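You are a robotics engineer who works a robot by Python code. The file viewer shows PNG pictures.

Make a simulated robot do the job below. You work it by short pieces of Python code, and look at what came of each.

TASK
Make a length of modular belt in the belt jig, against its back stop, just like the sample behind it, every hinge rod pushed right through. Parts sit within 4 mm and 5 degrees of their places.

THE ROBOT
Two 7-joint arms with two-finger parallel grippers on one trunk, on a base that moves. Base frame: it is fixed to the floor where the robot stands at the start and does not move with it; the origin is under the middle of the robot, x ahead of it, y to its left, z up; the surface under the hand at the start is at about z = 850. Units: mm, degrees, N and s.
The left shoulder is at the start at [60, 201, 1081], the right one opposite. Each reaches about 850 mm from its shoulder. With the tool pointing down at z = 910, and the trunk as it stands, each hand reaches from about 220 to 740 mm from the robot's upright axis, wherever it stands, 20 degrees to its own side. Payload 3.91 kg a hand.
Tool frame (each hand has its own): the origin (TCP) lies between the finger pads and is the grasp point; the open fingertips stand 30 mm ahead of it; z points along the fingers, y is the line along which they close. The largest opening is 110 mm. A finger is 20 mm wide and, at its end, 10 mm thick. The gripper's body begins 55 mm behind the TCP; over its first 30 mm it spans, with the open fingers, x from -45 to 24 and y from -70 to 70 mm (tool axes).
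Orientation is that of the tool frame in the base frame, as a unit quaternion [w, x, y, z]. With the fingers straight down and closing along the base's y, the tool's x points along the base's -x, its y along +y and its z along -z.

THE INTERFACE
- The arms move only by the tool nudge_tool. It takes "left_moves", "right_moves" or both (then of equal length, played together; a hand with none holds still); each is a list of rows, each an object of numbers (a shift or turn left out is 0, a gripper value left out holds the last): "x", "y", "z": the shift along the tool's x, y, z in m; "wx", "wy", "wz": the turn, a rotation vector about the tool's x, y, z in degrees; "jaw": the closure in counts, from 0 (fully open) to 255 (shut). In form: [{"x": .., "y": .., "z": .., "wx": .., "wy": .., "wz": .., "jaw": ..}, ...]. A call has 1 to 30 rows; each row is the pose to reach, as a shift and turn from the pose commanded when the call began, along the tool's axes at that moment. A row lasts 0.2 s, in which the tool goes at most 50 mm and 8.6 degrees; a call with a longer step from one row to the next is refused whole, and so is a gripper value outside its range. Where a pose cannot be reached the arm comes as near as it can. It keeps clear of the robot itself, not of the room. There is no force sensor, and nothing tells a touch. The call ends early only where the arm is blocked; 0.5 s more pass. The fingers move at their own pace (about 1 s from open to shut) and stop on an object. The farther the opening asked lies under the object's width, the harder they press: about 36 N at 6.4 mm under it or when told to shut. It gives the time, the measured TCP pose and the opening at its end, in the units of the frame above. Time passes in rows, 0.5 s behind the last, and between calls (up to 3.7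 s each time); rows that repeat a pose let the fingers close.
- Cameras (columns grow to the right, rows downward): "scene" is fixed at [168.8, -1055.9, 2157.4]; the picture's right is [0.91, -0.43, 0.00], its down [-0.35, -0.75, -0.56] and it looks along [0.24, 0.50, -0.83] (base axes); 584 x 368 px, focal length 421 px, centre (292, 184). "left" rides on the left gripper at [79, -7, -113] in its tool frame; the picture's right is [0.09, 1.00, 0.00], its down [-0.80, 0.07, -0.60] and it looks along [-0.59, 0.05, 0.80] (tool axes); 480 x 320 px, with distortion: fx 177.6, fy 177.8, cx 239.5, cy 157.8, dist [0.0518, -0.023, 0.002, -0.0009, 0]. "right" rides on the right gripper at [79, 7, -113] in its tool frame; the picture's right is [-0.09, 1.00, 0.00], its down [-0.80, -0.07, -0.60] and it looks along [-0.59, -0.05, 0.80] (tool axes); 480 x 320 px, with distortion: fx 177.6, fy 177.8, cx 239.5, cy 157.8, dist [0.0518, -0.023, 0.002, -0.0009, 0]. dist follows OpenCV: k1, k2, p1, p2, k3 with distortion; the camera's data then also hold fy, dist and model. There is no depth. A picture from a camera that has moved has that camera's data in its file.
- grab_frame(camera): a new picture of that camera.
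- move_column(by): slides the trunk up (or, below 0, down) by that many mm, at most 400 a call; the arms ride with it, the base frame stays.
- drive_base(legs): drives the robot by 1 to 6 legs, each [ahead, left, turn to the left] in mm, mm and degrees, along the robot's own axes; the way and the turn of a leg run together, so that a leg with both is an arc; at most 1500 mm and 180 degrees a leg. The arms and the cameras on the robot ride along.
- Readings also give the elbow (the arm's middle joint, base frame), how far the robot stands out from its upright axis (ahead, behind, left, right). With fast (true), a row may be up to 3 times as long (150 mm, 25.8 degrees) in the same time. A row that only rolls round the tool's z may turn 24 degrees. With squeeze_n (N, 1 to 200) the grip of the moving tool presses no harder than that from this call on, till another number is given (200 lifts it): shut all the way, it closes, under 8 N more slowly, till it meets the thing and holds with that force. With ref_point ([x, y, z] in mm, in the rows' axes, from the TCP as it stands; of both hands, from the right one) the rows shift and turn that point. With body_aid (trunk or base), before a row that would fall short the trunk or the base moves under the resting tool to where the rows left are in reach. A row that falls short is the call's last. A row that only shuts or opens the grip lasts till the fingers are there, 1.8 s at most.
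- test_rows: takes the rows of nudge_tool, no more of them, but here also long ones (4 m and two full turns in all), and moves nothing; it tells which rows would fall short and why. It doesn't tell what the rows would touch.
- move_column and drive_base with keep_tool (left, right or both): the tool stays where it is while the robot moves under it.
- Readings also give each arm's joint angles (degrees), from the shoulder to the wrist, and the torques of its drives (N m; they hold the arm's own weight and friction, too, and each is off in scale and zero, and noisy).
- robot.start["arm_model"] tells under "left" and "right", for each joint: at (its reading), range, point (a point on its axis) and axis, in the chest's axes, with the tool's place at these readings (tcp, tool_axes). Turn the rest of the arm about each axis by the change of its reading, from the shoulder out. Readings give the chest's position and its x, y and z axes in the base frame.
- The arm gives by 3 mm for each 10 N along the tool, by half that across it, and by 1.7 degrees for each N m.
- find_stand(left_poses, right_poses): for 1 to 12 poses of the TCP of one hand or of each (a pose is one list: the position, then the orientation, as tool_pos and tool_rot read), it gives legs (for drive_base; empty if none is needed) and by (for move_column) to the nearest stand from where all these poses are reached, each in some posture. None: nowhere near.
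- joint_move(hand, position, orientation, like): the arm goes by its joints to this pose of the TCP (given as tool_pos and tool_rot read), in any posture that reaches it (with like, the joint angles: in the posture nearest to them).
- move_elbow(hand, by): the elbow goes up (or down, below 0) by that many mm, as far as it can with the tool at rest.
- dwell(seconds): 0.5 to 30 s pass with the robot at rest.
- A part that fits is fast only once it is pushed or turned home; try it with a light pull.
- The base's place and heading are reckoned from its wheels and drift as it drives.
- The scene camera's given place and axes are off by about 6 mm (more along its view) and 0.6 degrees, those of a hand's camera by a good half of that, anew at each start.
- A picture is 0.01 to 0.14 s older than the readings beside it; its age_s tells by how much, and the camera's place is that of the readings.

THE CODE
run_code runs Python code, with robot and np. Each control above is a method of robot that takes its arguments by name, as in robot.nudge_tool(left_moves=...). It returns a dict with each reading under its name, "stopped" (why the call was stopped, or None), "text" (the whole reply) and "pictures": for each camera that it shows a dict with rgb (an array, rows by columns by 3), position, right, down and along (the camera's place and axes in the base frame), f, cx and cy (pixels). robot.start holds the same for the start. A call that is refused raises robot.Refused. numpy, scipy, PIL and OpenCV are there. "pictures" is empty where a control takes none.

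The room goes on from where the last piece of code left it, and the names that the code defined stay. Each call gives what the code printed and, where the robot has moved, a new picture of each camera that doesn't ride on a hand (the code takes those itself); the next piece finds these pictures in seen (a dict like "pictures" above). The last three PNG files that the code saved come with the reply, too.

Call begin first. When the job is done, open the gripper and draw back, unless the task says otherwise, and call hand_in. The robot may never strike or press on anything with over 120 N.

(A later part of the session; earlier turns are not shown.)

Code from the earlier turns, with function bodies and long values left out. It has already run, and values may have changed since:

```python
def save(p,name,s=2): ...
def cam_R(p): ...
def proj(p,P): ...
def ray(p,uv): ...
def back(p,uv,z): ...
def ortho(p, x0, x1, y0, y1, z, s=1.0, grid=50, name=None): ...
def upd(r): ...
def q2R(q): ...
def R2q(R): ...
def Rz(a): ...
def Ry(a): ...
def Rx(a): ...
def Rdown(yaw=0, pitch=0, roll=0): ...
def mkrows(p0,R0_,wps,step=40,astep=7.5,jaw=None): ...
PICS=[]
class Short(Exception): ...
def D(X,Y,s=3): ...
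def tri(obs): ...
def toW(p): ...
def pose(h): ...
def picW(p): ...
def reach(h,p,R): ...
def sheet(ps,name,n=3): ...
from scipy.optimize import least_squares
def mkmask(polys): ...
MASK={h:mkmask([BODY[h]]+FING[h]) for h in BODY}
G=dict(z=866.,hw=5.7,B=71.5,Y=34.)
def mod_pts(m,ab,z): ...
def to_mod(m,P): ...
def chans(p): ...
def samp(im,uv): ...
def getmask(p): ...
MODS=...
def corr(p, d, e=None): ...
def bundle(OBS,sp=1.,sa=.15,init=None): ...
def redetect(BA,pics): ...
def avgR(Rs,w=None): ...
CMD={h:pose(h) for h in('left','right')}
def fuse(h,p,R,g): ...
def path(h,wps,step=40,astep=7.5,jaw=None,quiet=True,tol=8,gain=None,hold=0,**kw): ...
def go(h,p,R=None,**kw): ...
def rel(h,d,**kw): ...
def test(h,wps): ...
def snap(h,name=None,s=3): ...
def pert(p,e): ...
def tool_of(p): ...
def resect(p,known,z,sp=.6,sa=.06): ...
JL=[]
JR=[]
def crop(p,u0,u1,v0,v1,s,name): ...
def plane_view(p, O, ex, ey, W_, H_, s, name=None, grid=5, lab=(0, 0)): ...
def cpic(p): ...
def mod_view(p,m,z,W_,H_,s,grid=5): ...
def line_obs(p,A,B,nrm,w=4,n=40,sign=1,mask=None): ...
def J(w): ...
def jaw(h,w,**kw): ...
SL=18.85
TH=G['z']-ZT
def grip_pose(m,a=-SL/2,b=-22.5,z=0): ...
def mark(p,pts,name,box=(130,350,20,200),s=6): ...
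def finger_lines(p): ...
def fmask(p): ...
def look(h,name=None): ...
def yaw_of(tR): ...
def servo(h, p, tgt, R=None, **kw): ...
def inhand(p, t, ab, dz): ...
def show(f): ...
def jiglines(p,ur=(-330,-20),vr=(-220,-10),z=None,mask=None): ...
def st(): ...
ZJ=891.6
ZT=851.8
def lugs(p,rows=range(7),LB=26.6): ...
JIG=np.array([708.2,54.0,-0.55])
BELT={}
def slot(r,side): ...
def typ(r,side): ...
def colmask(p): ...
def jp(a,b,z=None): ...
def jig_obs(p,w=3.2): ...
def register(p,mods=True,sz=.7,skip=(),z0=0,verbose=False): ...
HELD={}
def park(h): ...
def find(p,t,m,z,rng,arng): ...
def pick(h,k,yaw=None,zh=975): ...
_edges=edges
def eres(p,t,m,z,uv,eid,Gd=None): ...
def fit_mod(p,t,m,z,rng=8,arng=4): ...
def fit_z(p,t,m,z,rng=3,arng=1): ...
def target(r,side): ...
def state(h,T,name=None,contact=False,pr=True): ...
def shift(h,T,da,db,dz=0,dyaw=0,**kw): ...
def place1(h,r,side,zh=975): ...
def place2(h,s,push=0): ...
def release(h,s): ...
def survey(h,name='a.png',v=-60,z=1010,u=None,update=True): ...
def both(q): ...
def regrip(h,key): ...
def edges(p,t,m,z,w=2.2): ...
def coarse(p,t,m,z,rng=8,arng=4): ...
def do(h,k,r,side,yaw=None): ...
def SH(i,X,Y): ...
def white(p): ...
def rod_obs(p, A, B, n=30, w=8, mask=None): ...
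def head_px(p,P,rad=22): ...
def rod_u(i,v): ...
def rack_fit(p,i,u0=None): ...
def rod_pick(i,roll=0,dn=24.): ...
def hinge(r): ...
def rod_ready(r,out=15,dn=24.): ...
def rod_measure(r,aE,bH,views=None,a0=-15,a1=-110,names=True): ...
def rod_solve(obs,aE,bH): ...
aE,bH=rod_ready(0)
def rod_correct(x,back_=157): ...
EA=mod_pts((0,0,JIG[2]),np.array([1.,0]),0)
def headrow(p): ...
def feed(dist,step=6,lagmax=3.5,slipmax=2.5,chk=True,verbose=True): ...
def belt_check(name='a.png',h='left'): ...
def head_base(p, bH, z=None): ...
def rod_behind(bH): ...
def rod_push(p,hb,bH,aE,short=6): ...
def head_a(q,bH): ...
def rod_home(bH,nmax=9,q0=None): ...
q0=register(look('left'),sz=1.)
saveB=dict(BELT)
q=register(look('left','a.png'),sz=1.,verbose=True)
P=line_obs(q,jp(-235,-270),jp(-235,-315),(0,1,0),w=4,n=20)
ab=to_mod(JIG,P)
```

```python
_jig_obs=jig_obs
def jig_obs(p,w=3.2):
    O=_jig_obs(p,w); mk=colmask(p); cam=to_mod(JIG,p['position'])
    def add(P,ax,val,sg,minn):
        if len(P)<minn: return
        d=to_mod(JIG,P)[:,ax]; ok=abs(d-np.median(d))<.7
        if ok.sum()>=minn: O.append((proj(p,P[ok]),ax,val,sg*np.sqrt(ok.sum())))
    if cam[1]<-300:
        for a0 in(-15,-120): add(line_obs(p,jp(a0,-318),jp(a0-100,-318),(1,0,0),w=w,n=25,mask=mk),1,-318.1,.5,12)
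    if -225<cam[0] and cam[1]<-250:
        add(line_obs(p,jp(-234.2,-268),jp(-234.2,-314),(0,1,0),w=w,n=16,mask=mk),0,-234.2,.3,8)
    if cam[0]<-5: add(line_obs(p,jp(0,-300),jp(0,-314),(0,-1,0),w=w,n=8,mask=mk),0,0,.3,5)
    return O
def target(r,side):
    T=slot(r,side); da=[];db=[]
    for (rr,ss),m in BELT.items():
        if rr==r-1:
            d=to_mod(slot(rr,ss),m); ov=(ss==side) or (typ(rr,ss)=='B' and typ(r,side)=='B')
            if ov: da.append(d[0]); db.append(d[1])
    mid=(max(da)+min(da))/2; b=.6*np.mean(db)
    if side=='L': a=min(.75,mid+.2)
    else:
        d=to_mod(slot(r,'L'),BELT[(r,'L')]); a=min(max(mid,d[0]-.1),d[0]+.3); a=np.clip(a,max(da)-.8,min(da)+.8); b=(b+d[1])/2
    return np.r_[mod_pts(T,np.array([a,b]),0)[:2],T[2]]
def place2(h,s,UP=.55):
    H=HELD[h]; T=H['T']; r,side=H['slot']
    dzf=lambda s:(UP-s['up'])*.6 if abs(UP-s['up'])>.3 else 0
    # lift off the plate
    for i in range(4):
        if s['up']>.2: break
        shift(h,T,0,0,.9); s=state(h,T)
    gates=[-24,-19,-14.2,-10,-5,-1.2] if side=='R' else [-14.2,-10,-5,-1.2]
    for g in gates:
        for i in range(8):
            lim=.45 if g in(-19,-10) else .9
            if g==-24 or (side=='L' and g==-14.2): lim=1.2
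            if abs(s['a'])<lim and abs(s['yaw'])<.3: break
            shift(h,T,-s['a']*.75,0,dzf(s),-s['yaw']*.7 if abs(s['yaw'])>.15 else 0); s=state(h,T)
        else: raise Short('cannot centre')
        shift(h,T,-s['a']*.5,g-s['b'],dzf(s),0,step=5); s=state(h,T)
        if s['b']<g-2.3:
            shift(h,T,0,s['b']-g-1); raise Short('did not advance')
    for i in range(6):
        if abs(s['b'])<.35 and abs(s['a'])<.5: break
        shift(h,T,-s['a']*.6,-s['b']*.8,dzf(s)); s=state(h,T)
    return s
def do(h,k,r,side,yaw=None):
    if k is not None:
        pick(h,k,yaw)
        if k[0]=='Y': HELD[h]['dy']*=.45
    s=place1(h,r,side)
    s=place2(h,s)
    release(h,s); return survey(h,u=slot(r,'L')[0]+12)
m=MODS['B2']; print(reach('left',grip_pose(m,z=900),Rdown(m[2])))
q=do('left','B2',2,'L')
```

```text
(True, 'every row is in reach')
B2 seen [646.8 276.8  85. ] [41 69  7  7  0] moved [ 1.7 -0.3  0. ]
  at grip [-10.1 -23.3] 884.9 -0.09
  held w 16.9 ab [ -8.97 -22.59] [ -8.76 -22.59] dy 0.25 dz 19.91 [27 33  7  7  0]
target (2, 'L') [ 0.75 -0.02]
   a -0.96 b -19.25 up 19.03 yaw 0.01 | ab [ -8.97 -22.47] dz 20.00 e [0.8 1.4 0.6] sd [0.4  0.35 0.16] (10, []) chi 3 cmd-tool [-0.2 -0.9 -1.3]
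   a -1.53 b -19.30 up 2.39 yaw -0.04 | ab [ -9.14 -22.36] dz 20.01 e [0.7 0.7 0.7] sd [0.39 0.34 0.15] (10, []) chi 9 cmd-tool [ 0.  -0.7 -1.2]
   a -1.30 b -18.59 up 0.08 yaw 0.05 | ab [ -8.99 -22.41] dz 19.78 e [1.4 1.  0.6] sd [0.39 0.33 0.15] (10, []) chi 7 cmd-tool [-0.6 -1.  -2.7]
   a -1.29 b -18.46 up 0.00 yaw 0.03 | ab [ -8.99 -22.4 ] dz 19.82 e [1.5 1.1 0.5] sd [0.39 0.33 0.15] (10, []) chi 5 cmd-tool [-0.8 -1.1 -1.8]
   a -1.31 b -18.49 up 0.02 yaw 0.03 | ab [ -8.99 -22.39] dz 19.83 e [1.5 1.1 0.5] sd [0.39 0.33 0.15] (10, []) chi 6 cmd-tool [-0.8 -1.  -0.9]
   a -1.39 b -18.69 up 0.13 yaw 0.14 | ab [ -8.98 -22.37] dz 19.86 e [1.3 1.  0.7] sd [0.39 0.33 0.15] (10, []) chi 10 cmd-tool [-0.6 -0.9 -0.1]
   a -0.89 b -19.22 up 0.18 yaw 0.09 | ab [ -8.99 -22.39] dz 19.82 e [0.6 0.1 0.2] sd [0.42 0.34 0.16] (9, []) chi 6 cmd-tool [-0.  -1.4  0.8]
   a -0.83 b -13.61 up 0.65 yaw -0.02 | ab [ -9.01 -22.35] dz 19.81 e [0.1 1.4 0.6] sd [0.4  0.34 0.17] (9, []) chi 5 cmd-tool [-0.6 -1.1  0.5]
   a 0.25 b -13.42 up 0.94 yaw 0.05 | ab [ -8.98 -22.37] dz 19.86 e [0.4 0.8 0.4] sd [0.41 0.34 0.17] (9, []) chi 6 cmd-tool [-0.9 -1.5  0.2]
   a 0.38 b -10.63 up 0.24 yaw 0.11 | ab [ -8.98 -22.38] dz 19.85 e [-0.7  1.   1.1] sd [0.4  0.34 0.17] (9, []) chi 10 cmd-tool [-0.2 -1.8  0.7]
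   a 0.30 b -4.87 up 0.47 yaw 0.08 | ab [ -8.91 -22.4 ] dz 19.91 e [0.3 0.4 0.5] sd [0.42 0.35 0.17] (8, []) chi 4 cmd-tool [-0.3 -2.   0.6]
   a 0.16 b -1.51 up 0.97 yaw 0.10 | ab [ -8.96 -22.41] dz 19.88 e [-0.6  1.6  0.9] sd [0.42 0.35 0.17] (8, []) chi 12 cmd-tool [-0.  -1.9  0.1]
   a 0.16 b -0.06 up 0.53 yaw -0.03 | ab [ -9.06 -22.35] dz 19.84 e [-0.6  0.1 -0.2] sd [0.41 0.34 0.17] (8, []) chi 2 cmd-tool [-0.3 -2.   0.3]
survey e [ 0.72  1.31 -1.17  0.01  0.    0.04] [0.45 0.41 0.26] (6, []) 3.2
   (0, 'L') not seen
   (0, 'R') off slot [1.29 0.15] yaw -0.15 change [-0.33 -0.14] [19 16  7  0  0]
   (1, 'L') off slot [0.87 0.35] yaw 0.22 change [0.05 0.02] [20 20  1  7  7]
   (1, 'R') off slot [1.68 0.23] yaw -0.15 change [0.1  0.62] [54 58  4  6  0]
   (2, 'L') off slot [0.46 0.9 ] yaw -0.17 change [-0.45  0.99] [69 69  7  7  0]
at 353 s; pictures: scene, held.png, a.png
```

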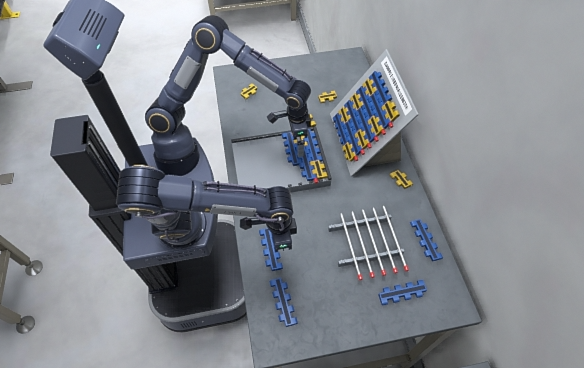

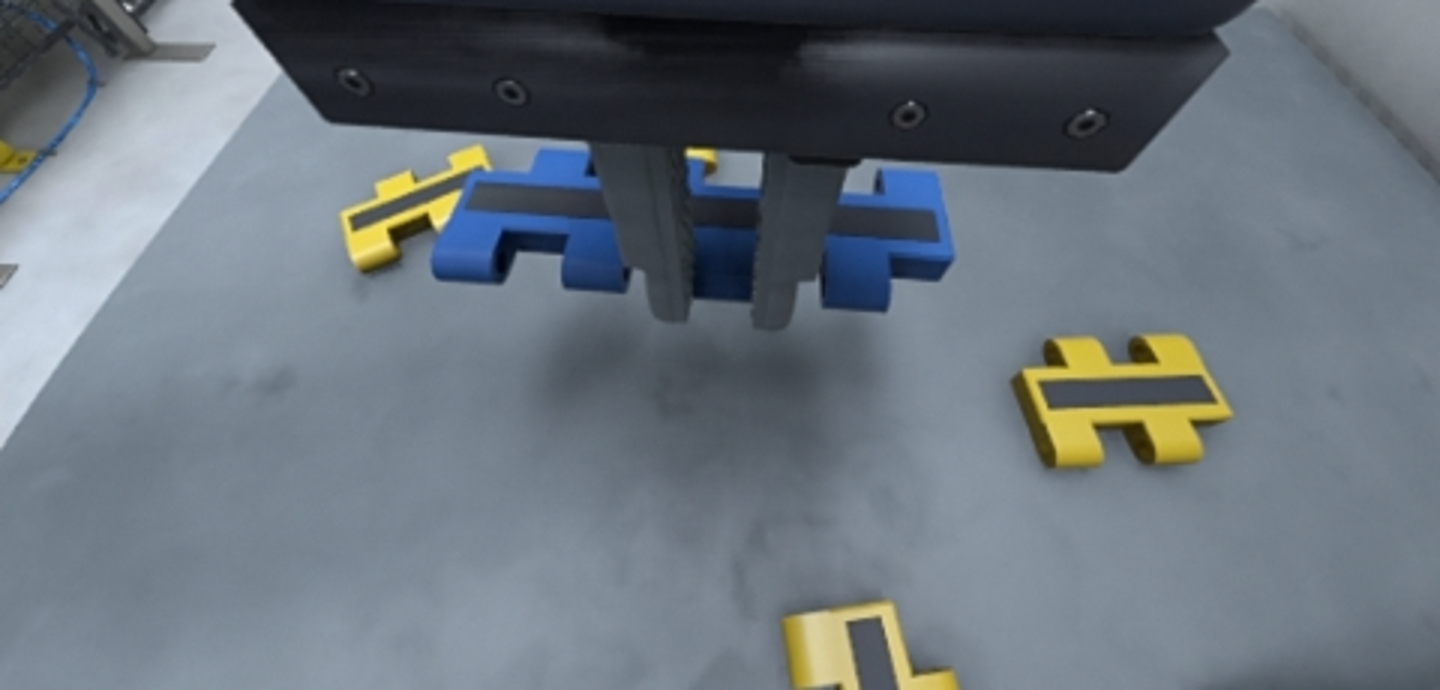

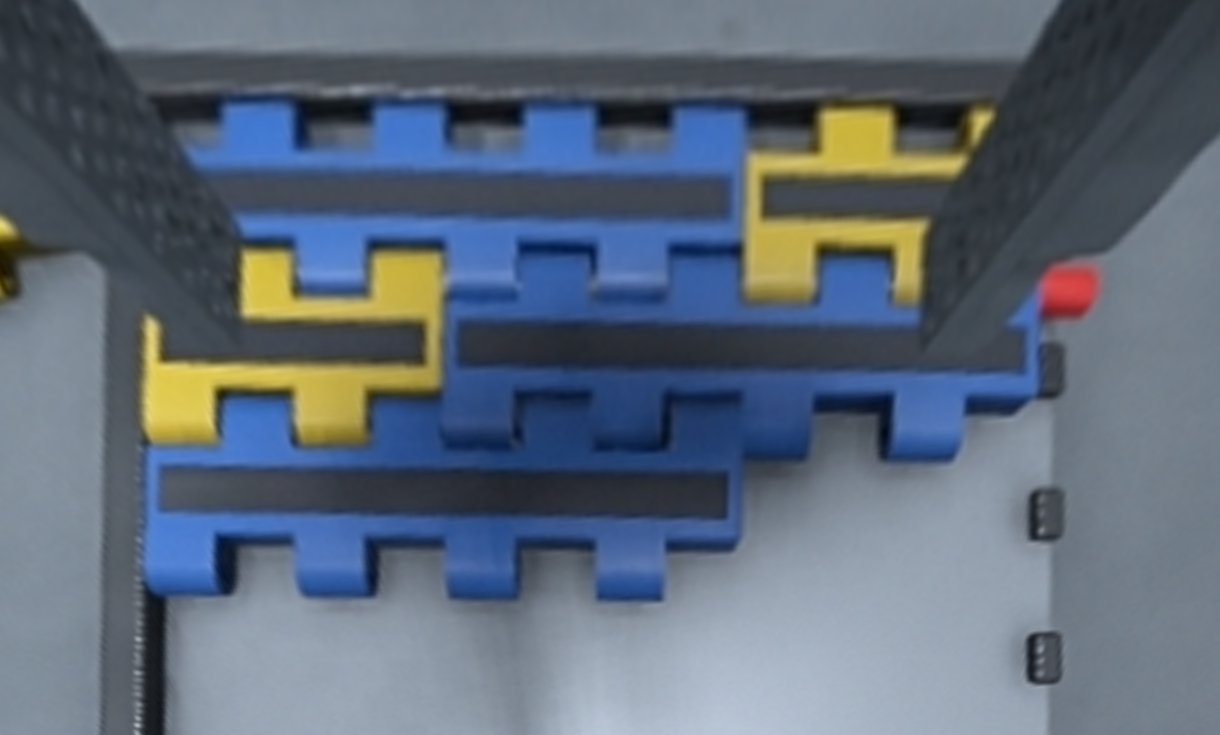

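```python
_target=target
BB={'left':-.45,'right':0.}
CURH=['left']
def target(r,side):
    T=_target(r,side); return np.r_[mod_pts(T,np.array([0,BB[CURH[0]]]),0)[:2],T[2]]
_do=do
def do(h,*a,**k):
    CURH[0]=h; return _do(h,*a,**k)
q=do('left','Y1',2,'R')
```

```text
Y1 seen [704.2 143.1   7.3] [17 31  5  4  0] moved [ 2. -1.  0.]
Traceback (most recent call last):
  File "code65", line 9, in do
    CURH[0]=h; return _do(h,*a,**k)
                      ~~~^^^^^^^^^^
  File "code64", line 50, in do
    pick(h,k,yaw)
    ~~~~^^^^^^^^^
  File "code35", line 23, in pick
    p=look(h); f=find(p,t,m,z,4,2); m=f['m']
                 ~~~~^^^^^^^^^^^^^
  File "code35", line 14, in find
    raise Short('module not found %s'%(None if f is None else (f['n'],f['rms']),))
Short: module not found (array([14, 12,  0,  0,  0]), 0.17455361783291612)
at 357 s; pictures: scene, fail.png
```

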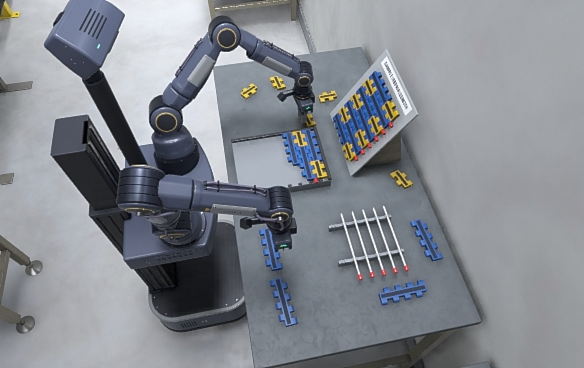

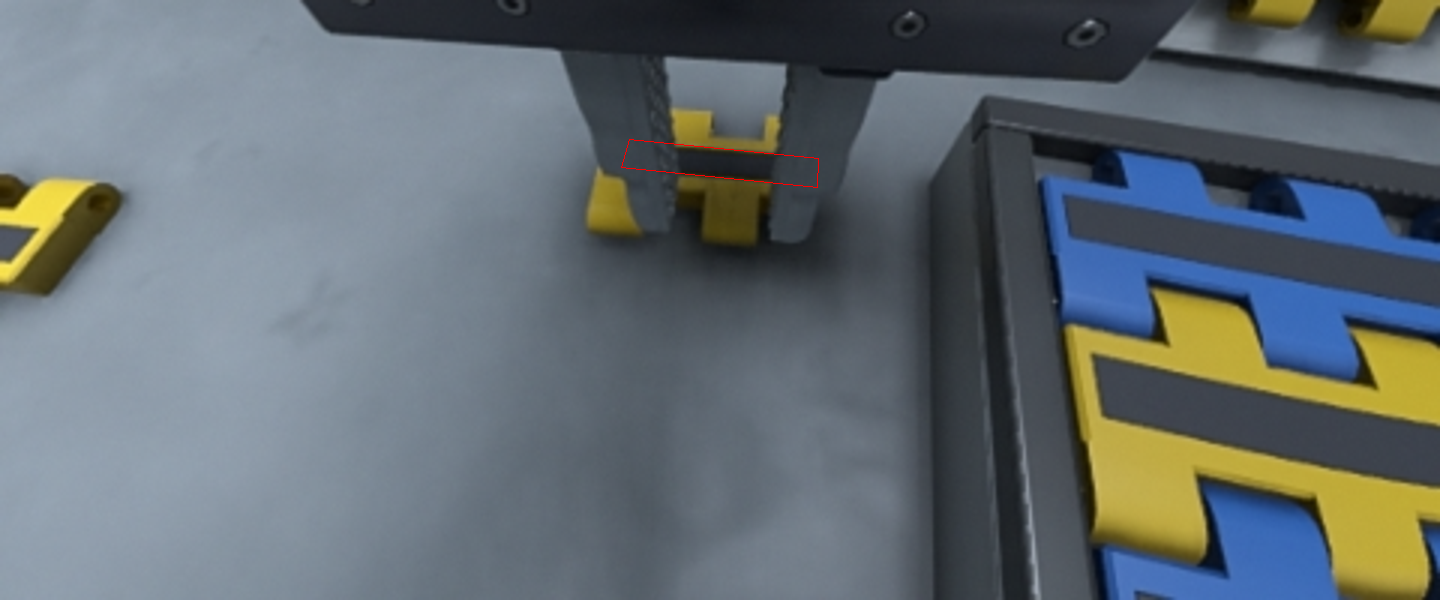

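```python
_find=find
def find(p,t,m,z,rng,arng):
    if t=='B' or rng>5: return _find(p,t,m,z,rng,arng)
    m=np.array(m,float); ch=chans(p); cy=ch['cY']
    for it in range(3):
        bs=np.arange(-14,14.01,.2); pr=np.mean([samp(cy,proj(p,mod_pts(m,np.stack([bs*0+a,bs],-1),z))) for a in(-13,-11,-9,-7,-5)],0)
        dark=np.clip(1-pr/np.percentile(pr,85),0,1); k=np.convolve(dark,np.ones(57),'same'); db=bs[np.argmax(k-1e-3*abs(bs))]
        m[:2]=mod_pts(m,np.array([0,db]),0)[:2]
        aa=np.arange(-23.5,4.6,.2); pr=np.mean([samp(cy,proj(p,mod_pts(m,np.stack([aa,aa*0+b],-1),z))) for b in(-24,-23,-22,-21)],0)
        k=np.convolve(np.clip(pr/np.percentile(pr,75),0,1)-.5,np.ones(88),'same'); da=aa[np.argmax(k)]+SL/2
        m[:2]=mod_pts(m,np.array([da,0]),0)[:2]
    uv,eid=_edges(p,t,m,z); ok=eid<2
    if ok.sum()<10: raise Short('yellow not found')
    r=eres(p,t,m,z,uv[ok],eid[ok]); db=(np.median(r[eid[ok]==0])-np.median(r[eid[ok]==1]))/2
    m[:2]=mod_pts(m,np.array([0,db]),0)[:2]
    return dict(m=m,n=np.bincount(eid,minlength=5))
def inhand(p,t,ab,dz):
    tp,tR=tool_of(p); y=yaw_of(tR); ab=np.array(ab,float)
    c=mod_pts((tp[0],tp[1],y),-ab,0)
    f=fit_z(p,t,(c[0],c[1],y),tp[2]-dz,*((3,2) if t=='B' else (0,0)))
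    if f is None: return None
    f['dy']=f['m'][2]-y
    if t=='Y':
        y2=y+.45*f['dy']; x=least_squares(lambda x:np.r_[eres(p,t,(x[0],x[1],y2),tp[2]-dz,f['uv'],f['eid'],dict(G,hw=5.75)),(x-c[:2])*.01],f['m'][:2]).x
        f['m']=np.r_[x,y2]
    f['ab']=to_mod(f['m'],tp); f['dz']=dz
    if 'mz' in f and t=='B': f['dzz']=tp[2]-f['mz'][3]; f['abz']=to_mod(f['mz'],tp)
    return f
p=PICS[-1]; f=find(p,'Y',np.array([704.2,143.1,7.3]),ZT+TH,4,2); print(f,to_mod(f['m'],tool_of(p)[0]))
mark(p,[mod_pts(f['m'],np.array([(-.6,-11),(-.6,-19),(-18.3,-19),(-18.3,-11)]),ZT+TH),mod_pts(f['m'],np.array([(33.5,5.8),(-33.5,5.8),(-33.5,-5.8),(33.5,-5.8),(33.5,5.8)]),ZT+TH)],'b.png')
```

```text
{'m': array([702.71853553, 143.89318752,   7.3       ]), 'n': array([14, 12,  0,  0,  0])} [ -7.11336956 -24.01814128]
at 357 s; pictures: b.png
```

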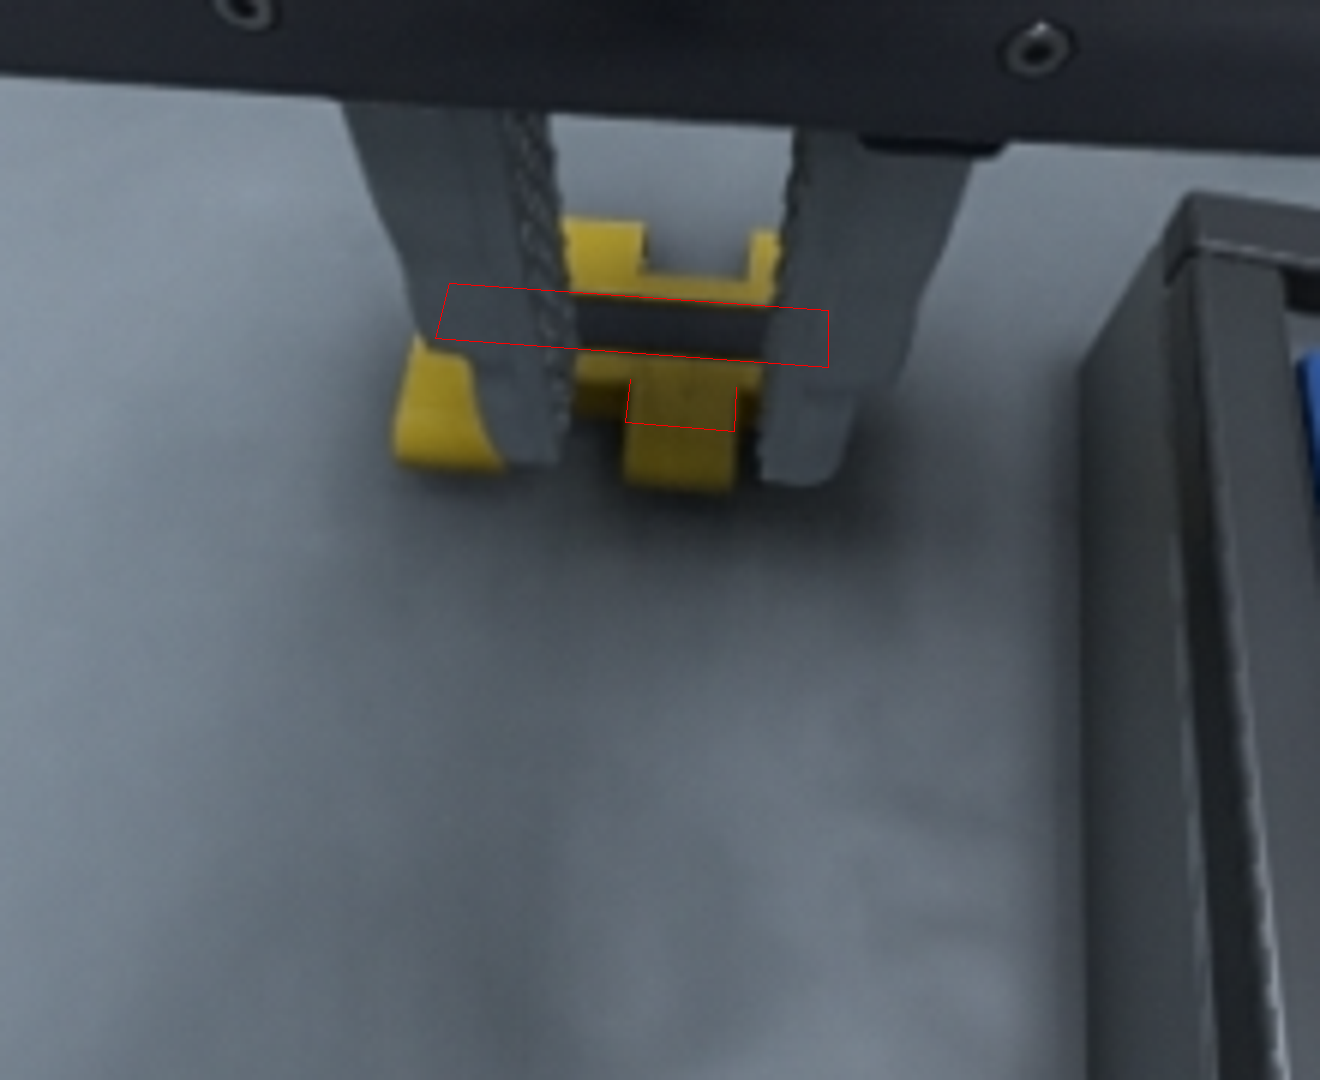

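```python
q=do('left','Y1',2,'R')
```

```text
Y1 seen [703.5 144.    7.3] [18 31  4  3  0] moved [ 1.2 -0.1  0.1]
  at grip [ -9.9 -22.1] 884.0 0.02
  held w 16.6 ab [ -8.83 -22.27] [ -8.66 -22.29] dy -0.02 dz 19.64 [8 6 0 0 7]
target (2, 'R') [0.88 0.07]
   a 2.13 b -31.73 up 16.81 yaw -0.10 | ab [ -8.56 -22.25] dz 19.64 e [0.4 1.7 0.1] sd [0.25 0.31 0.27] (7, [(2, 'L')]) chi 4 cmd-tool [ 1.6 -1.  -0.1]
   a 1.19 b -28.54 up 17.25 yaw -0.06 | ab [ -8.64 -22.28] dz 19.64 e [0.3 2.5 0.5] sd [0.25 0.3  0.27] (7, [(2, 'L')]) chi 5 cmd-tool [ 1.2 -1.2 -0.5]
   a 0.01 b -29.53 up 3.11 yaw -0.04 | ab [ -8.63 -22.28] dz 19.64 e [0.9 1.4 0.7] sd [0.27 0.3  0.29] (6, []) chi 3 cmd-tool [ 1.8 -0.2 -1.1]
   a 0.97 b -28.08 up 0.00 yaw -0.07 | ab [ -8.87 -22.63] dz 20.01 e [ 0.5  1.8 -0.5] sd [0.27 0.3  0.29] (6, []) chi 2 cmd-tool [ 0.7 -0.4 -3.1]
   a 1.11 b -27.60 up -0.09 yaw -0.07 | ab [ -8.83 -22.63] dz 20.01 e [ 0.9  1.9 -0.6] sd [0.26 0.29 0.27] (7, []) chi 3 cmd-tool [ 0.2 -0.6 -2.1]
   a 1.14 b -27.58 up -0.11 yaw -0.07 | ab [ -8.85 -22.63] dz 20.01 e [ 0.9  1.9 -0.6] sd [0.26 0.29 0.27] (7, []) chi 3 cmd-tool [ 0.2 -0.6 -1.2]
   a 1.65 b -27.60 up -0.10 yaw 0.01 | ab [ -8.87 -22.58] dz 20.01 e [0.7 1.7 0.2] sd [0.26 0.29 0.27] (7, []) chi 3 cmd-tool [ 0.1 -1.1 -0.3]
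   a 2.41 b -27.47 up 1.35 yaw -0.02 | ab [ -8.84 -22.62] dz 20.01 e [ 0.5  2.3 -0. ] sd [0.26 0.29 0.27] (7, []) chi 5 cmd-tool [ 0.  -1.9 -0.9]
   a 1.43 b -27.36 up 1.65 yaw -0.05 | ab [ -8.84 -22.59] dz 20.01 e [0.7 1.4 0.1] sd [0.26 0.29 0.27] (7, []) chi 2 cmd-tool [-0.1 -2.7 -1.6]
   a 0.01 b -26.89 up 0.86 yaw -0.05 | ab [ -8.84 -22.61] dz 20.01 e [0.3 2.2 0.5] sd [0.33 0.3  0.3 ] (5, []) chi 2 cmd-tool [-0.6 -2.4 -1.5]
   a -0.28 b -23.97 up 0.22 yaw -0.11 | ab [ -8.88 -22.56] dz 20.01 e [0.6 2.3 0.7] sd [0.26 0.29 0.29] (6, [(2, 'L')]) chi 4 cmd-tool [-0.6 -2.1 -1.1]
   a -0.54 b -19.55 up 1.21 yaw -0.02 | ab [ -8.8  -22.58] dz 20.01 e [1.2 2.6 0.4] sd [0.26 0.29 0.3 ] (5, [(2, 'L')]) chi 5 cmd-tool [-0.1 -1.7 -1.8]
   a 0.15 b -14.72 up 0.23 yaw -0.13 | ab [ -8.85 -22.55] dz 20.01 e [-0.   2.   0.3] sd [0.26 0.29 0.29] (5, [(2, 'L')]) chi 4 cmd-tool [ 0.4 -2.1 -1.3]
   a 0.58 b -9.42 up 0.16 yaw -0.08 | ab [ -8.85 -22.56] dz 20.01 e [0.6 1.3 0.4] sd [0.25 0.28 0.28] (6, [(2, 'L')]) chi 12 cmd-tool [-0.2 -2.6 -1. ]
   a 0.80 b -5.24 up 1.31 yaw -0.12 | ab [ -8.94 -22.57] dz 20.01 e [0.9 2.2 0.8] sd [0.25 0.3  0.28] (5, [(2, 'L')]) chi 12 cmd-tool [ 0.1 -3.1 -1.9]
   a -0.41 b 0.34 up 0.48 yaw -0.06 | ab [ -9.06 -22.56] dz 20.01 e [-0.   1.9  0.2] sd [0.25 0.25 0.27] (5, [(2, 'L')]) chi 5 cmd-tool [-1.5 -2.1 -1.5]
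survey e [ 0.37  1.55 -0.38  0.01 -0.    0.  ] [0.48 0.42 0.3 ] (4, []) 1.1
   (0, 'L') off slot [ 0.61 -0.  ] yaw -0.2 change [-0.15  0.06] [62 58  0  3  0]
   (0, 'R') off slot [1.45 0.31] yaw 0.61 change [-0.    0.09] [20 16  7  0  0]
   (1, 'L') off slot [0.8  0.47] yaw -0.36 change [-0.05  0.14] [19 19  0  7  7]
   (1, 'R') off slot [1.36 0.28] yaw -0.14 change [-0.32  0.05] [54 58  4  5  0]
   (2, 'L') off slot [0.57 0.88] yaw -0.13 change [ 0.11 -0.03] [69 69  7  7  0]
   (2, 'R') off slot [0.1  0.12] yaw 0.41 change [-0.37 -0.29] [31 31  7  7  0]
at 379 s; pictures: scene, held.png, a.png
```

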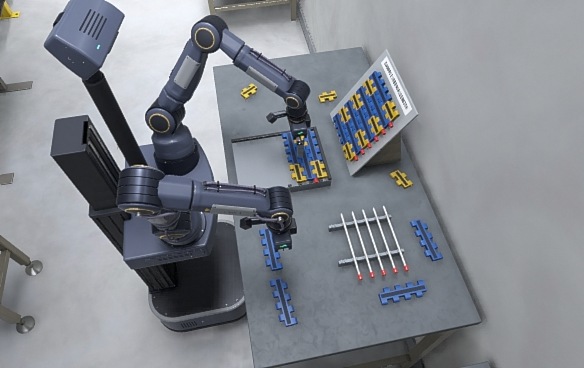

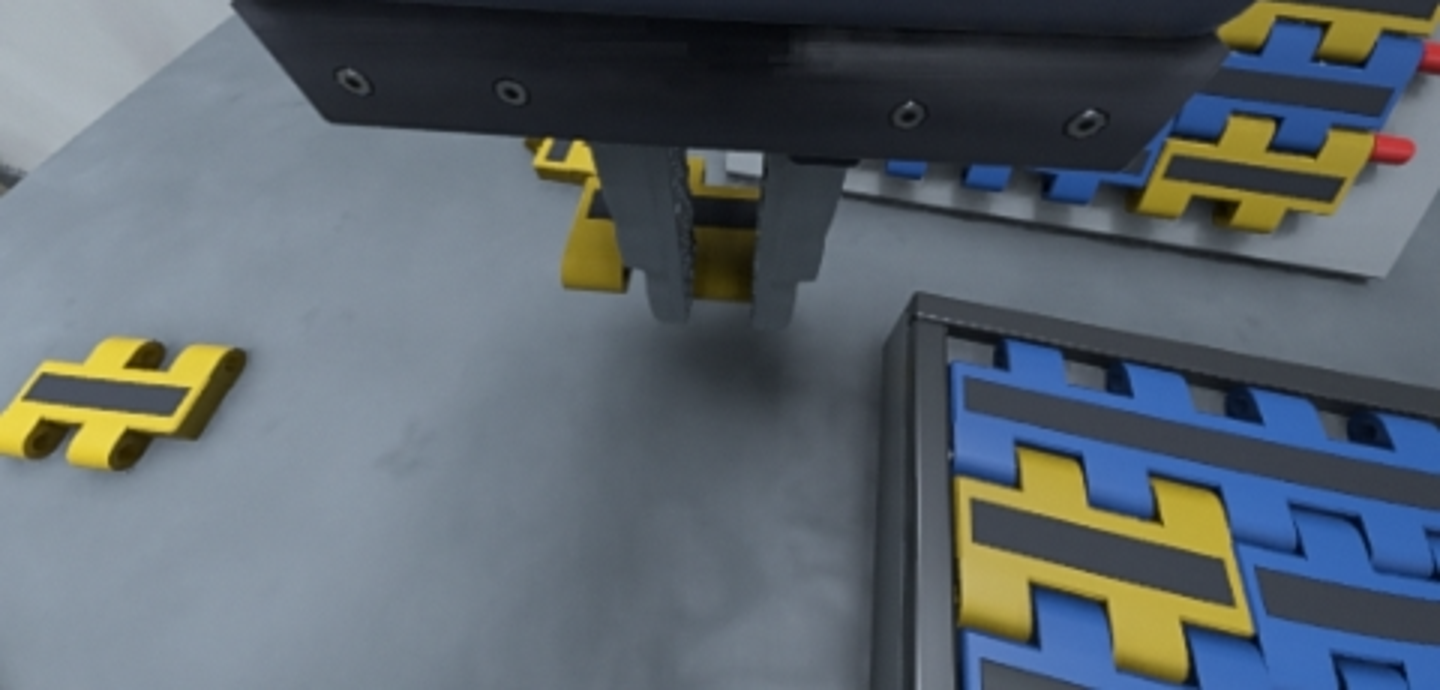

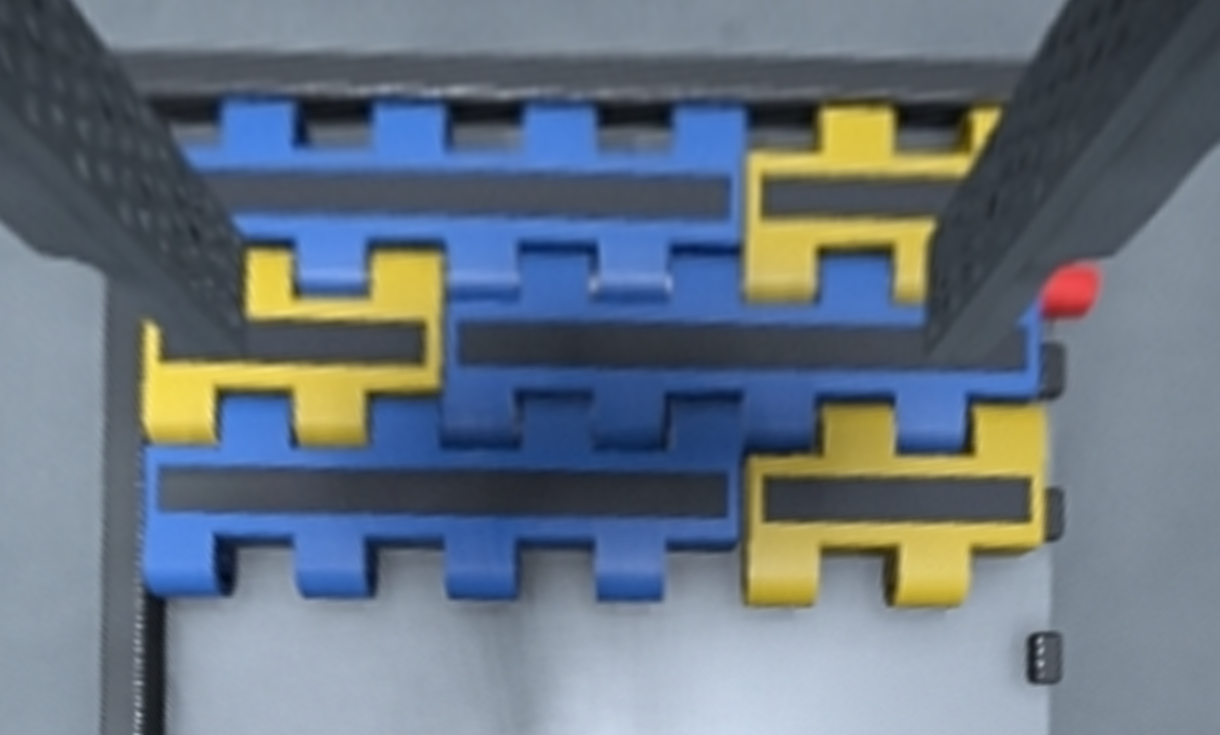

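```python
q=do('left','Y4',3,'L')
```

```text
Y4 seen [494.3 354.3 -57.9] [17 31  5  4  0] moved [-1.5  2.3 -0.1]
  at grip [ -8.6 -22.6] 883.6 0.0
  held w 16.8 ab [ -9.19 -24.01] [ -9.07 -23.96] dy -0.45 dz 20.24 [8 7 0 0 7]
target (3, 'L') [0.71 0.08]
   a -0.75 b -19.23 up 18.03 yaw 0.25 | ab [ -9.22 -23.92] dz 20.24 e [0.5 0.6 0.6] sd [0.48 0.33 0.24] (9, []) chi 2 cmd-tool [-0.3 -0.3 -0.8]
   a -0.90 b -18.19 up 1.73 yaw -0.31 | ab [ -9.68 -24.05] dz 20.24 e [0.5 0.6 0.7] sd [0.54 0.34 0.26] (6, []) chi 2 cmd-tool [-1.  -0.6 -0. ]
   a -2.62 b -18.35 up 0.00 yaw -0.32 | ab [ -9.38 -23.54] dz 19.62 e [1.  1.1 0.1] sd [0.54 0.34 0.25] (6, []) chi 1 cmd-tool [-1.3  0.5 -1. ]
   a -2.68 b -18.29 up 0.11 yaw -0.29 | ab [ -9.35 -23.54] dz 19.62 e [1.1 1.  0.2] sd [0.54 0.34 0.25] (6, []) chi 4 cmd-tool [-1.4  0.5 -0.2]
   a -1.74 b -18.06 up 1.17 yaw -0.29 | ab [ -9.48 -23.59] dz 19.62 e [1.  0.2 0.1] sd [0.54 0.34 0.26] (6, []) chi 2 cmd-tool [-1.5 -0.3 -0.4]
   a -1.66 b -18.06 up 1.49 yaw -0.28 | ab [ -9.51 -23.59] dz 19.62 e [0.9 0.3 0.4] sd [0.54 0.34 0.26] (6, []) chi 2 cmd-tool [-1.5  0.9 -1.1]
   a -0.86 b -18.89 up 0.96 yaw 0.20 | ab [ -9.44 -23.48] dz 19.62 e [-0.1  0.5  0.7] sd [0.54 0.34 0.26] (6, []) chi 3 cmd-tool [-0.8  1.4 -1.1]
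   a -0.17 b -13.95 up 0.46 yaw 0.36 | ab [ -9.39 -23.46] dz 19.62 e [1.3 0.9 0.2] sd [0.53 0.34 0.25] (6, []) chi 8 cmd-tool [-1.1  1.2 -0.9]
   a -0.16 b -13.69 up 0.42 yaw 0.30 | ab [ -9.37 -23.47] dz 19.62 e [ 1.4  1.2 -0.3] sd [0.53 0.34 0.25] (6, []) chi 2 cmd-tool [-1.4  1.3 -0.8]
   a -0.23 b -10.03 up 0.20 yaw 0.24 | ab [ -9.41 -23.48] dz 19.62 e [-0.1  0.9  0.6] sd [0.57 0.34 0.25] (5, []) chi 3 cmd-tool [-1.4  1.5 -0.6]
   a 0.23 b -5.73 up 0.89 yaw 0.29 | ab [ -9.36 -23.47] dz 19.62 e [0.7 0.3 0.6] sd [0.57 0.33 0.25] (5, []) chi 4 cmd-tool [-0.6  1.1 -1.1]
   a 0.06 b -0.42 up -0.02 yaw 0.25 | ab [ -9.42 -23.47] dz 19.62 e [ 1.   1.4 -0.5] sd [0.56 0.34 0.27] (4, [(2, 'R')]) chi 8 cmd-tool [-1.4  1.2 -0.4]
   a 0.23 b 0.01 up -0.08 yaw 0.25 | ab [ -9.4  -23.48] dz 19.62 e [ 1.3  1.5 -0.6] sd [0.56 0.33 0.27] (4, [(2, 'R')]) chi 5 cmd-tool [-1.5  1.   0. ]
survey e [ 1.01  0.81 -0.56  0.01 -0.01  0.01] [0.45 0.41 0.26] (6, []) 1.6
   (0, 'L') off slot [ 0.98 -0.1 ] yaw -0.27 change [ 0.3  -0.07] [69 68  3  3  0]
   (0, 'R') off slot [1.43 0.24] yaw 0.01 change [-0.02 -0.02] [31 28  7  0  0]
   (1, 'L') off slot [0.92 0.48] yaw -0.47 change [0.1  0.08] [20 17  0  7  0]
   (1, 'R') off slot [1.41 0.29] yaw 0.02 change [-0.11  0.03] [59 57  3  0  0]
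   (2, 'L') off slot [0.6  0.81] yaw -0.04 change [ 0.09 -0.08] [55 64  5  7  0]
   (2, 'R') off slot [0.11 0.14] yaw 0.23 change [-0.17 -0.12] [18 31  7  6  0]
   (3, 'L') off slot [0.55 0.14] yaw -0.34 change [-0.4   0.04] [31 31  7  7  0]
at 403 s; pictures: scene, held.png, a.png
```

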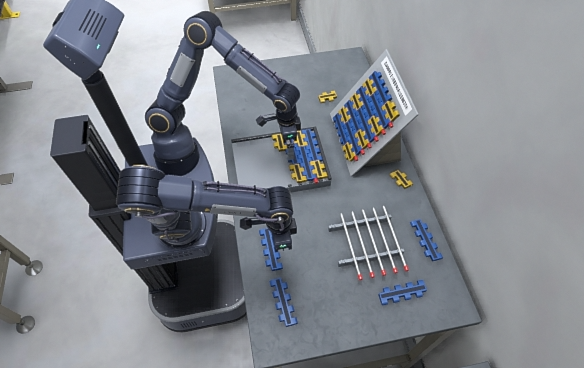

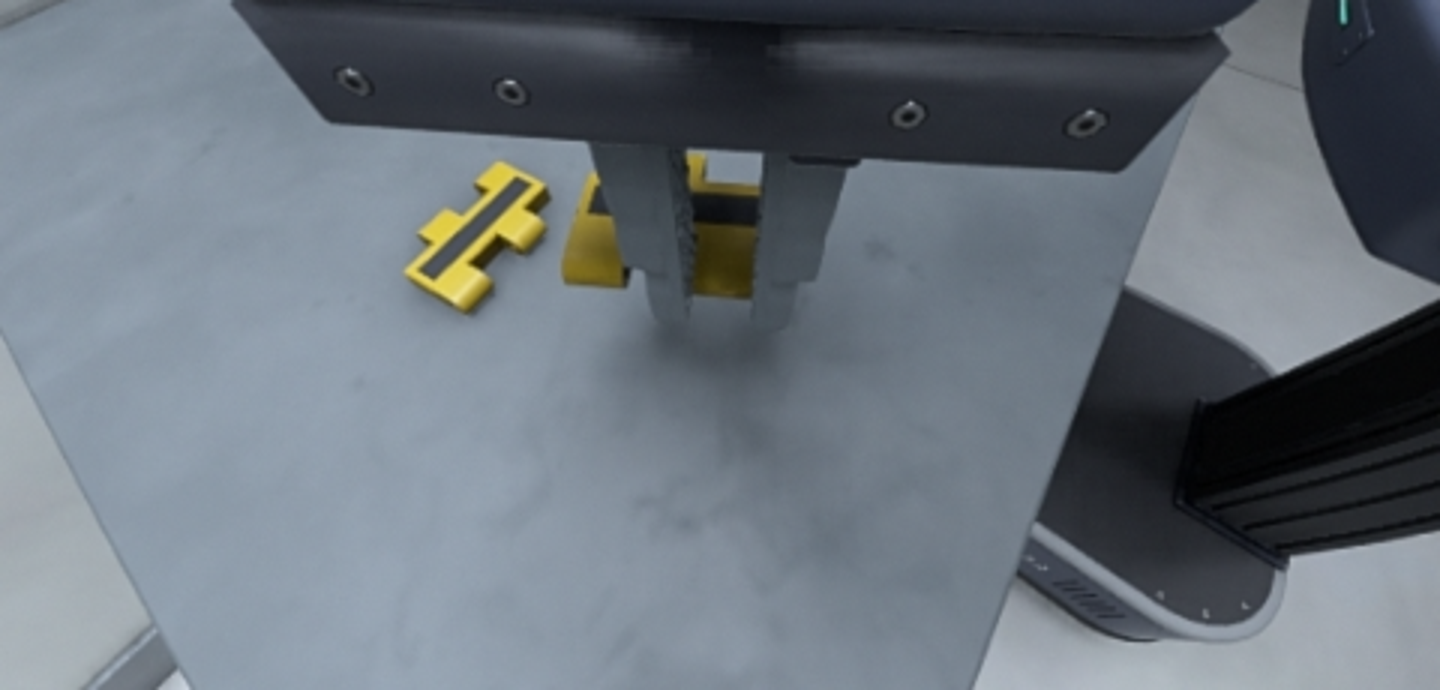

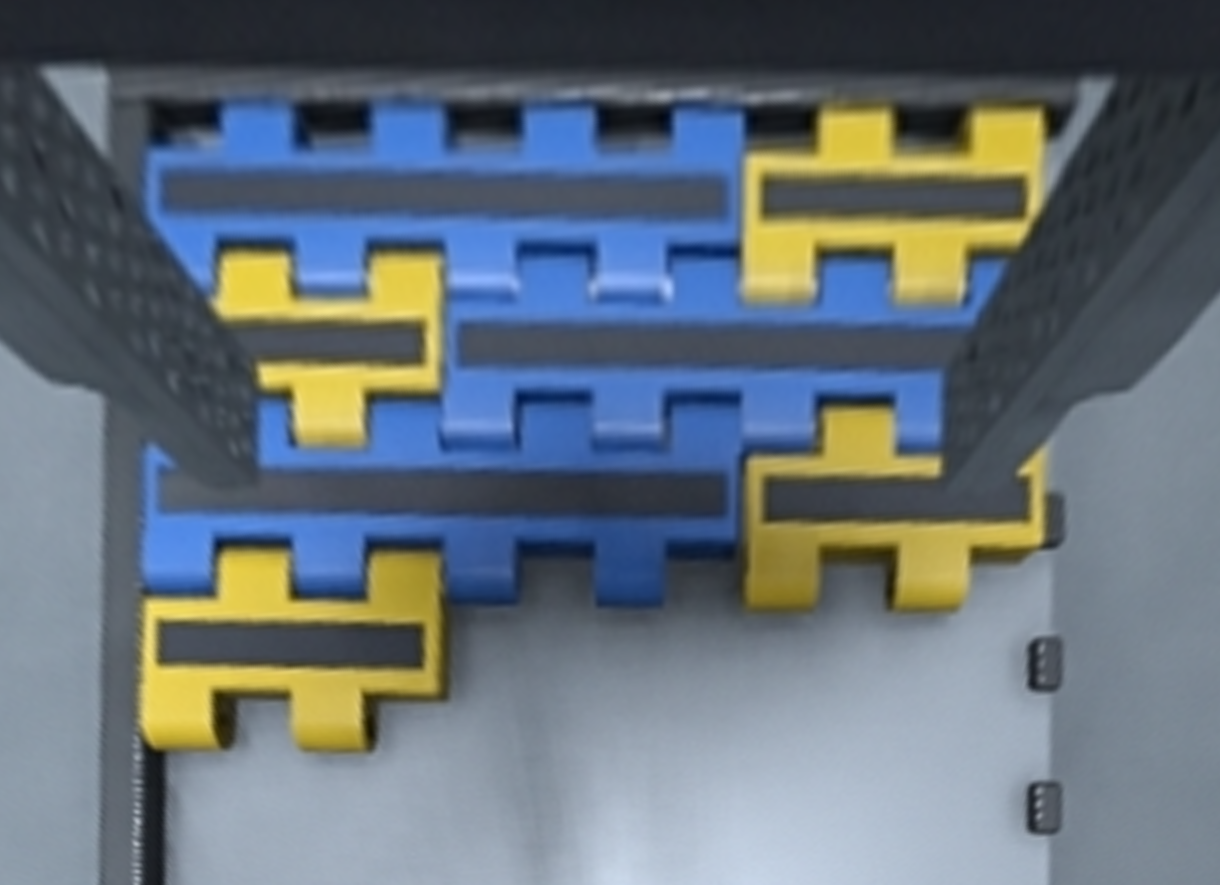

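```python
park('left')
jaw('right',27,squeeze_n=200)
BB['left']=-.3
q=do('right','B3',3,'R')
```

```text
B3 seen [ 458.9 -389.     1.2] [45 69  7  7  0] moved [-0.6  0.6  0. ]
  at grip [-10.4 -22.8] 883.7 -0.11
  held w 16.9 ab [ -9.89 -22.79] [ -9.93 -22.75] dy -0.13 dz 18.98 [28 33  7  7  0]
target (3, 'R') [0.65 0.22]
   a 2.51 b -25.64 up 14.46 yaw -0.03 | ab [-10.12 -22.9 ] dz 18.88 e [-0.6  0.7 -1. ] sd [0.25 0.33 0.19] (8, [(3, 'L')]) chi 5 cmd-tool [-2.2 -1.3  2.1]
   a -0.14 b -29.06 up 15.93 yaw -0.01 | ab [-10.22 -22.86] dz 18.86 e [ 0.3  0.4 -0.4] sd [0.25 0.32 0.19] (9, [(3, 'L')]) chi 5 cmd-tool [-2.2 -0.1  0.7]
   a 1.65 b -29.48 up 14.86 yaw 0.02 | ab [-10.23 -22.88] dz 18.89 e [-0.1  0.6 -0.8] sd [0.24 0.32 0.17] (10, [(3, 'L')]) chi 8 cmd-tool [-1.7 -0.7  1.7]
   a 0.60 b -30.00 up 1.94 yaw 0.08 | ab [-10.12 -22.89] dz 18.91 e [ 0.2  0.6 -0.3] sd [0.24 0.33 0.19] (8, [(3, 'L')]) chi 4 cmd-tool [-0.7 -0.4  2.3]
   a 0.45 b -30.35 up -0.14 yaw 0.15 | ab [ -9.95 -22.94] dz 18.97 e [ 0.  1. -1.] sd [0.24 0.33 0.19] (8, [(3, 'L')]) chi 6 cmd-tool [-0.3 -0.2  0.8]
   a 0.48 b -30.32 up -0.15 yaw 0.14 | ab [ -9.95 -22.96] dz 18.97 e [ 0.  1. -1.] sd [0.24 0.33 0.19] (8, [(3, 'L')]) chi 4 cmd-tool [-0.3 -0.2  1.7]
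   a 1.05 b -30.58 up -0.06 yaw 0.15 | ab [-10.01 -22.95] dz 18.97 e [-0.2  1.  -0.9] sd [0.3  0.33 0.19] (8, []) chi 4 cmd-tool [-0.  -0.7  2.5]
   a 0.82 b -30.07 up 0.69 yaw 0.16 | ab [-10.03 -22.94] dz 18.95 e [ 0.5  0.9 -0.7] sd [0.24 0.33 0.19] (8, [(3, 'L')]) chi 4 cmd-tool [-0.6 -0.5  2.6]
   a 0.51 b -23.51 up 1.69 yaw 0.09 | ab [-10.03 -22.93] dz 18.91 e [ 0.9  1.2 -0.3] sd [0.23 0.31 0.18] (8, [(3, 'L')]) chi 5 cmd-tool [-1.1 -0.6  1.7]
   a -0.63 b -23.22 up 0.83 yaw 0.11 | ab [-10.05 -22.91] dz 18.96 e [-0.   0.7 -0.8] sd [0.23 0.31 0.18] (8, [(3, 'L')]) chi 5 cmd-tool [-1.4  0.2  1.8]
   a -0.55 b -23.38 up 0.98 yaw 0.09 | ab [-10.05 -22.92] dz 18.99 e [-0.2  0.7 -0.7] sd [0.23 0.31 0.18] (8, [(3, 'L')]) chi 5 cmd-tool [-1.2  0.6  1.6]
   a 0.27 b -23.51 up 0.38 yaw 0.12 | ab [-10.04 -22.94] dz 18.93 e [ 0.1  0.3 -0.1] sd [0.23 0.31 0.18] (8, [(3, 'L')]) chi 4 cmd-tool [-1.1  0.2  2. ]
   a 0.75 b -19.90 up 0.29 yaw 0.15 | ab [-10.04 -22.9 ] dz 18.97 e [ 0.2  0.  -1. ] sd [0.25 0.32 0.19] (7, [(3, 'L')]) chi 5 cmd-tool [-0.2 -0.5  2.1]
   a 0.81 b -14.19 up -0.23 yaw 0.13 | ab [-10.05 -22.87] dz 18.91 e [ 0.6  0.8 -0.6] sd [0.25 0.31 0.18] (7, [(3, 'L')]) chi 6 cmd-tool [-0.2 -0.9  2.7]
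   a 0.76 b -13.93 up -0.25 yaw 0.15 | ab [-10.03 -22.88] dz 18.93 e [ 0.9  0.8 -0.5] sd [0.24 0.31 0.18] (7, [(3, 'L')]) chi 10 cmd-tool [-0.5 -1.5  3.1]
   a 0.70 b -14.21 up 1.19 yaw 0.12 | ab [-10.05 -22.92] dz 18.95 e [ 0.5  0.8 -1. ] sd [0.25 0.32 0.18] (7, [(3, 'L')]) chi 8 cmd-tool [-0.2 -2.   2.1]
   a 0.43 b -14.69 up 1.01 yaw 0.16 | ab [-10.03 -22.89] dz 18.95 e [-0.5  1.6 -1. ] sd [0.25 0.32 0.18] (7, [(3, 'L')]) chi 8 cmd-tool [ 0.3 -2.2  1.9]
   a -1.39 b -9.81 up 0.90 yaw 0.08 | ab [ -9.99 -22.82] dz 18.90 e [-1.6  0.4 -0.8] sd [0.25 0.31 0.18] (7, [(3, 'L')]) chi 9 cmd-tool [ 0.  -0.7  1.8]
   a -0.00 b -9.46 up 1.34 yaw 0.14 | ab [-10.   -22.91] dz 18.91 e [ 0.1  0.1 -0.6] sd [0.25 0.31 0.18] (7, [(3, 'L')]) chi 7 cmd-tool [-0.3 -1.   1.2]
   a 0.61 b -6.03 up 0.95 yaw 0.12 | ab [-10.   -22.88] dz 18.95 e [ 0.3  1.4 -0.8] sd [0.24 0.31 0.18] (7, [(3, 'L')]) chi 9 cmd-tool [ 0.8 -1.6  1.1]
   a 0.85 b -1.39 up -0.31 yaw 0.20 | ab [-10.01 -22.95] dz 19.03 e [-0.7  0.4 -0. ] sd [0.24 0.3  0.17] (8, [(3, 'L')]) chi 5 cmd-tool [ 1.  -2.1  2. ]
   a 0.05 b -0.39 up 0.05 yaw 0.15 | ab [-10.02 -22.91] dz 18.99 e [ 0.1  0.3 -0.5] sd [0.24 0.3  0.17] (7, [(3, 'L')]) chi 5 cmd-tool [ 1.1 -1.9  2.2]
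   a -1.30 b 0.49 up 0.28 yaw 0.16 | ab [-10.04 -22.91] dz 18.95 e [ 0.5  0.6 -0.6] sd [0.24 0.3  0.18] (7, [(3, 'L')]) chi 5 cmd-tool [ 0.5 -0.5  2.3]
   a -0.21 b 0.46 up 0.29 yaw 0.15 | ab [-10.1  -22.89] dz 18.95 e [1.1 0.6 0.1] sd [0.24 0.3  0.18] (7, [(3, 'L')]) chi 6 cmd-tool [ 0.1 -0.8  2.3]
   a -0.28 b 0.20 up -0.40 yaw 0.17 | ab [-10.07 -22.9 ] dz 18.96 e [ 0.9  0.6 -0.5] sd [0.24 0.3  0.18] (7, [(3, 'L')]) chi 7 cmd-tool [ 0.  -0.6  3. ]
survey e [-0.73  0.59 -0.29  0.01  0.01 -0.01] [0.5  0.43 0.3 ] (4, []) 0.7
   (0, 'L') off slot [ 1.53 -0.21] yaw -0.19 change [ 0.7  -0.15] [66 63  0  3  0]
   (0, 'R') off slot [1.34 0.14] yaw -0.13 change [-0.1  -0.12] [31 29  5  0  0]
   (1, 'L') off slot [1.18 0.28] yaw 0.14 change [ 0.31 -0.17] [18 16  0  7  0]
   (1, 'R') off slot [1.41 0.11] yaw 0.05 change [-0.05 -0.16] [58 55  3  0  0]
   (2, 'L') off slot [0.56 0.61] yaw 0.03 change [ 0.   -0.24] [54 58  7  6  0]
   (2, 'R') off slot [0.38 0.25] yaw 0.34 change [0.18 0.04] [17 24  7  5  0]
   (3, 'L') off slot [0.87 0.37] yaw 0.1 change [0.12 0.25] [31 31  7  7  0]
   (3, 'R') off slot [0.27 0.15] yaw 0.22 change [-0.1  -0.26] [69 69  7  7  0]
at 432 s; pictures: scene, held.png, a.png
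```

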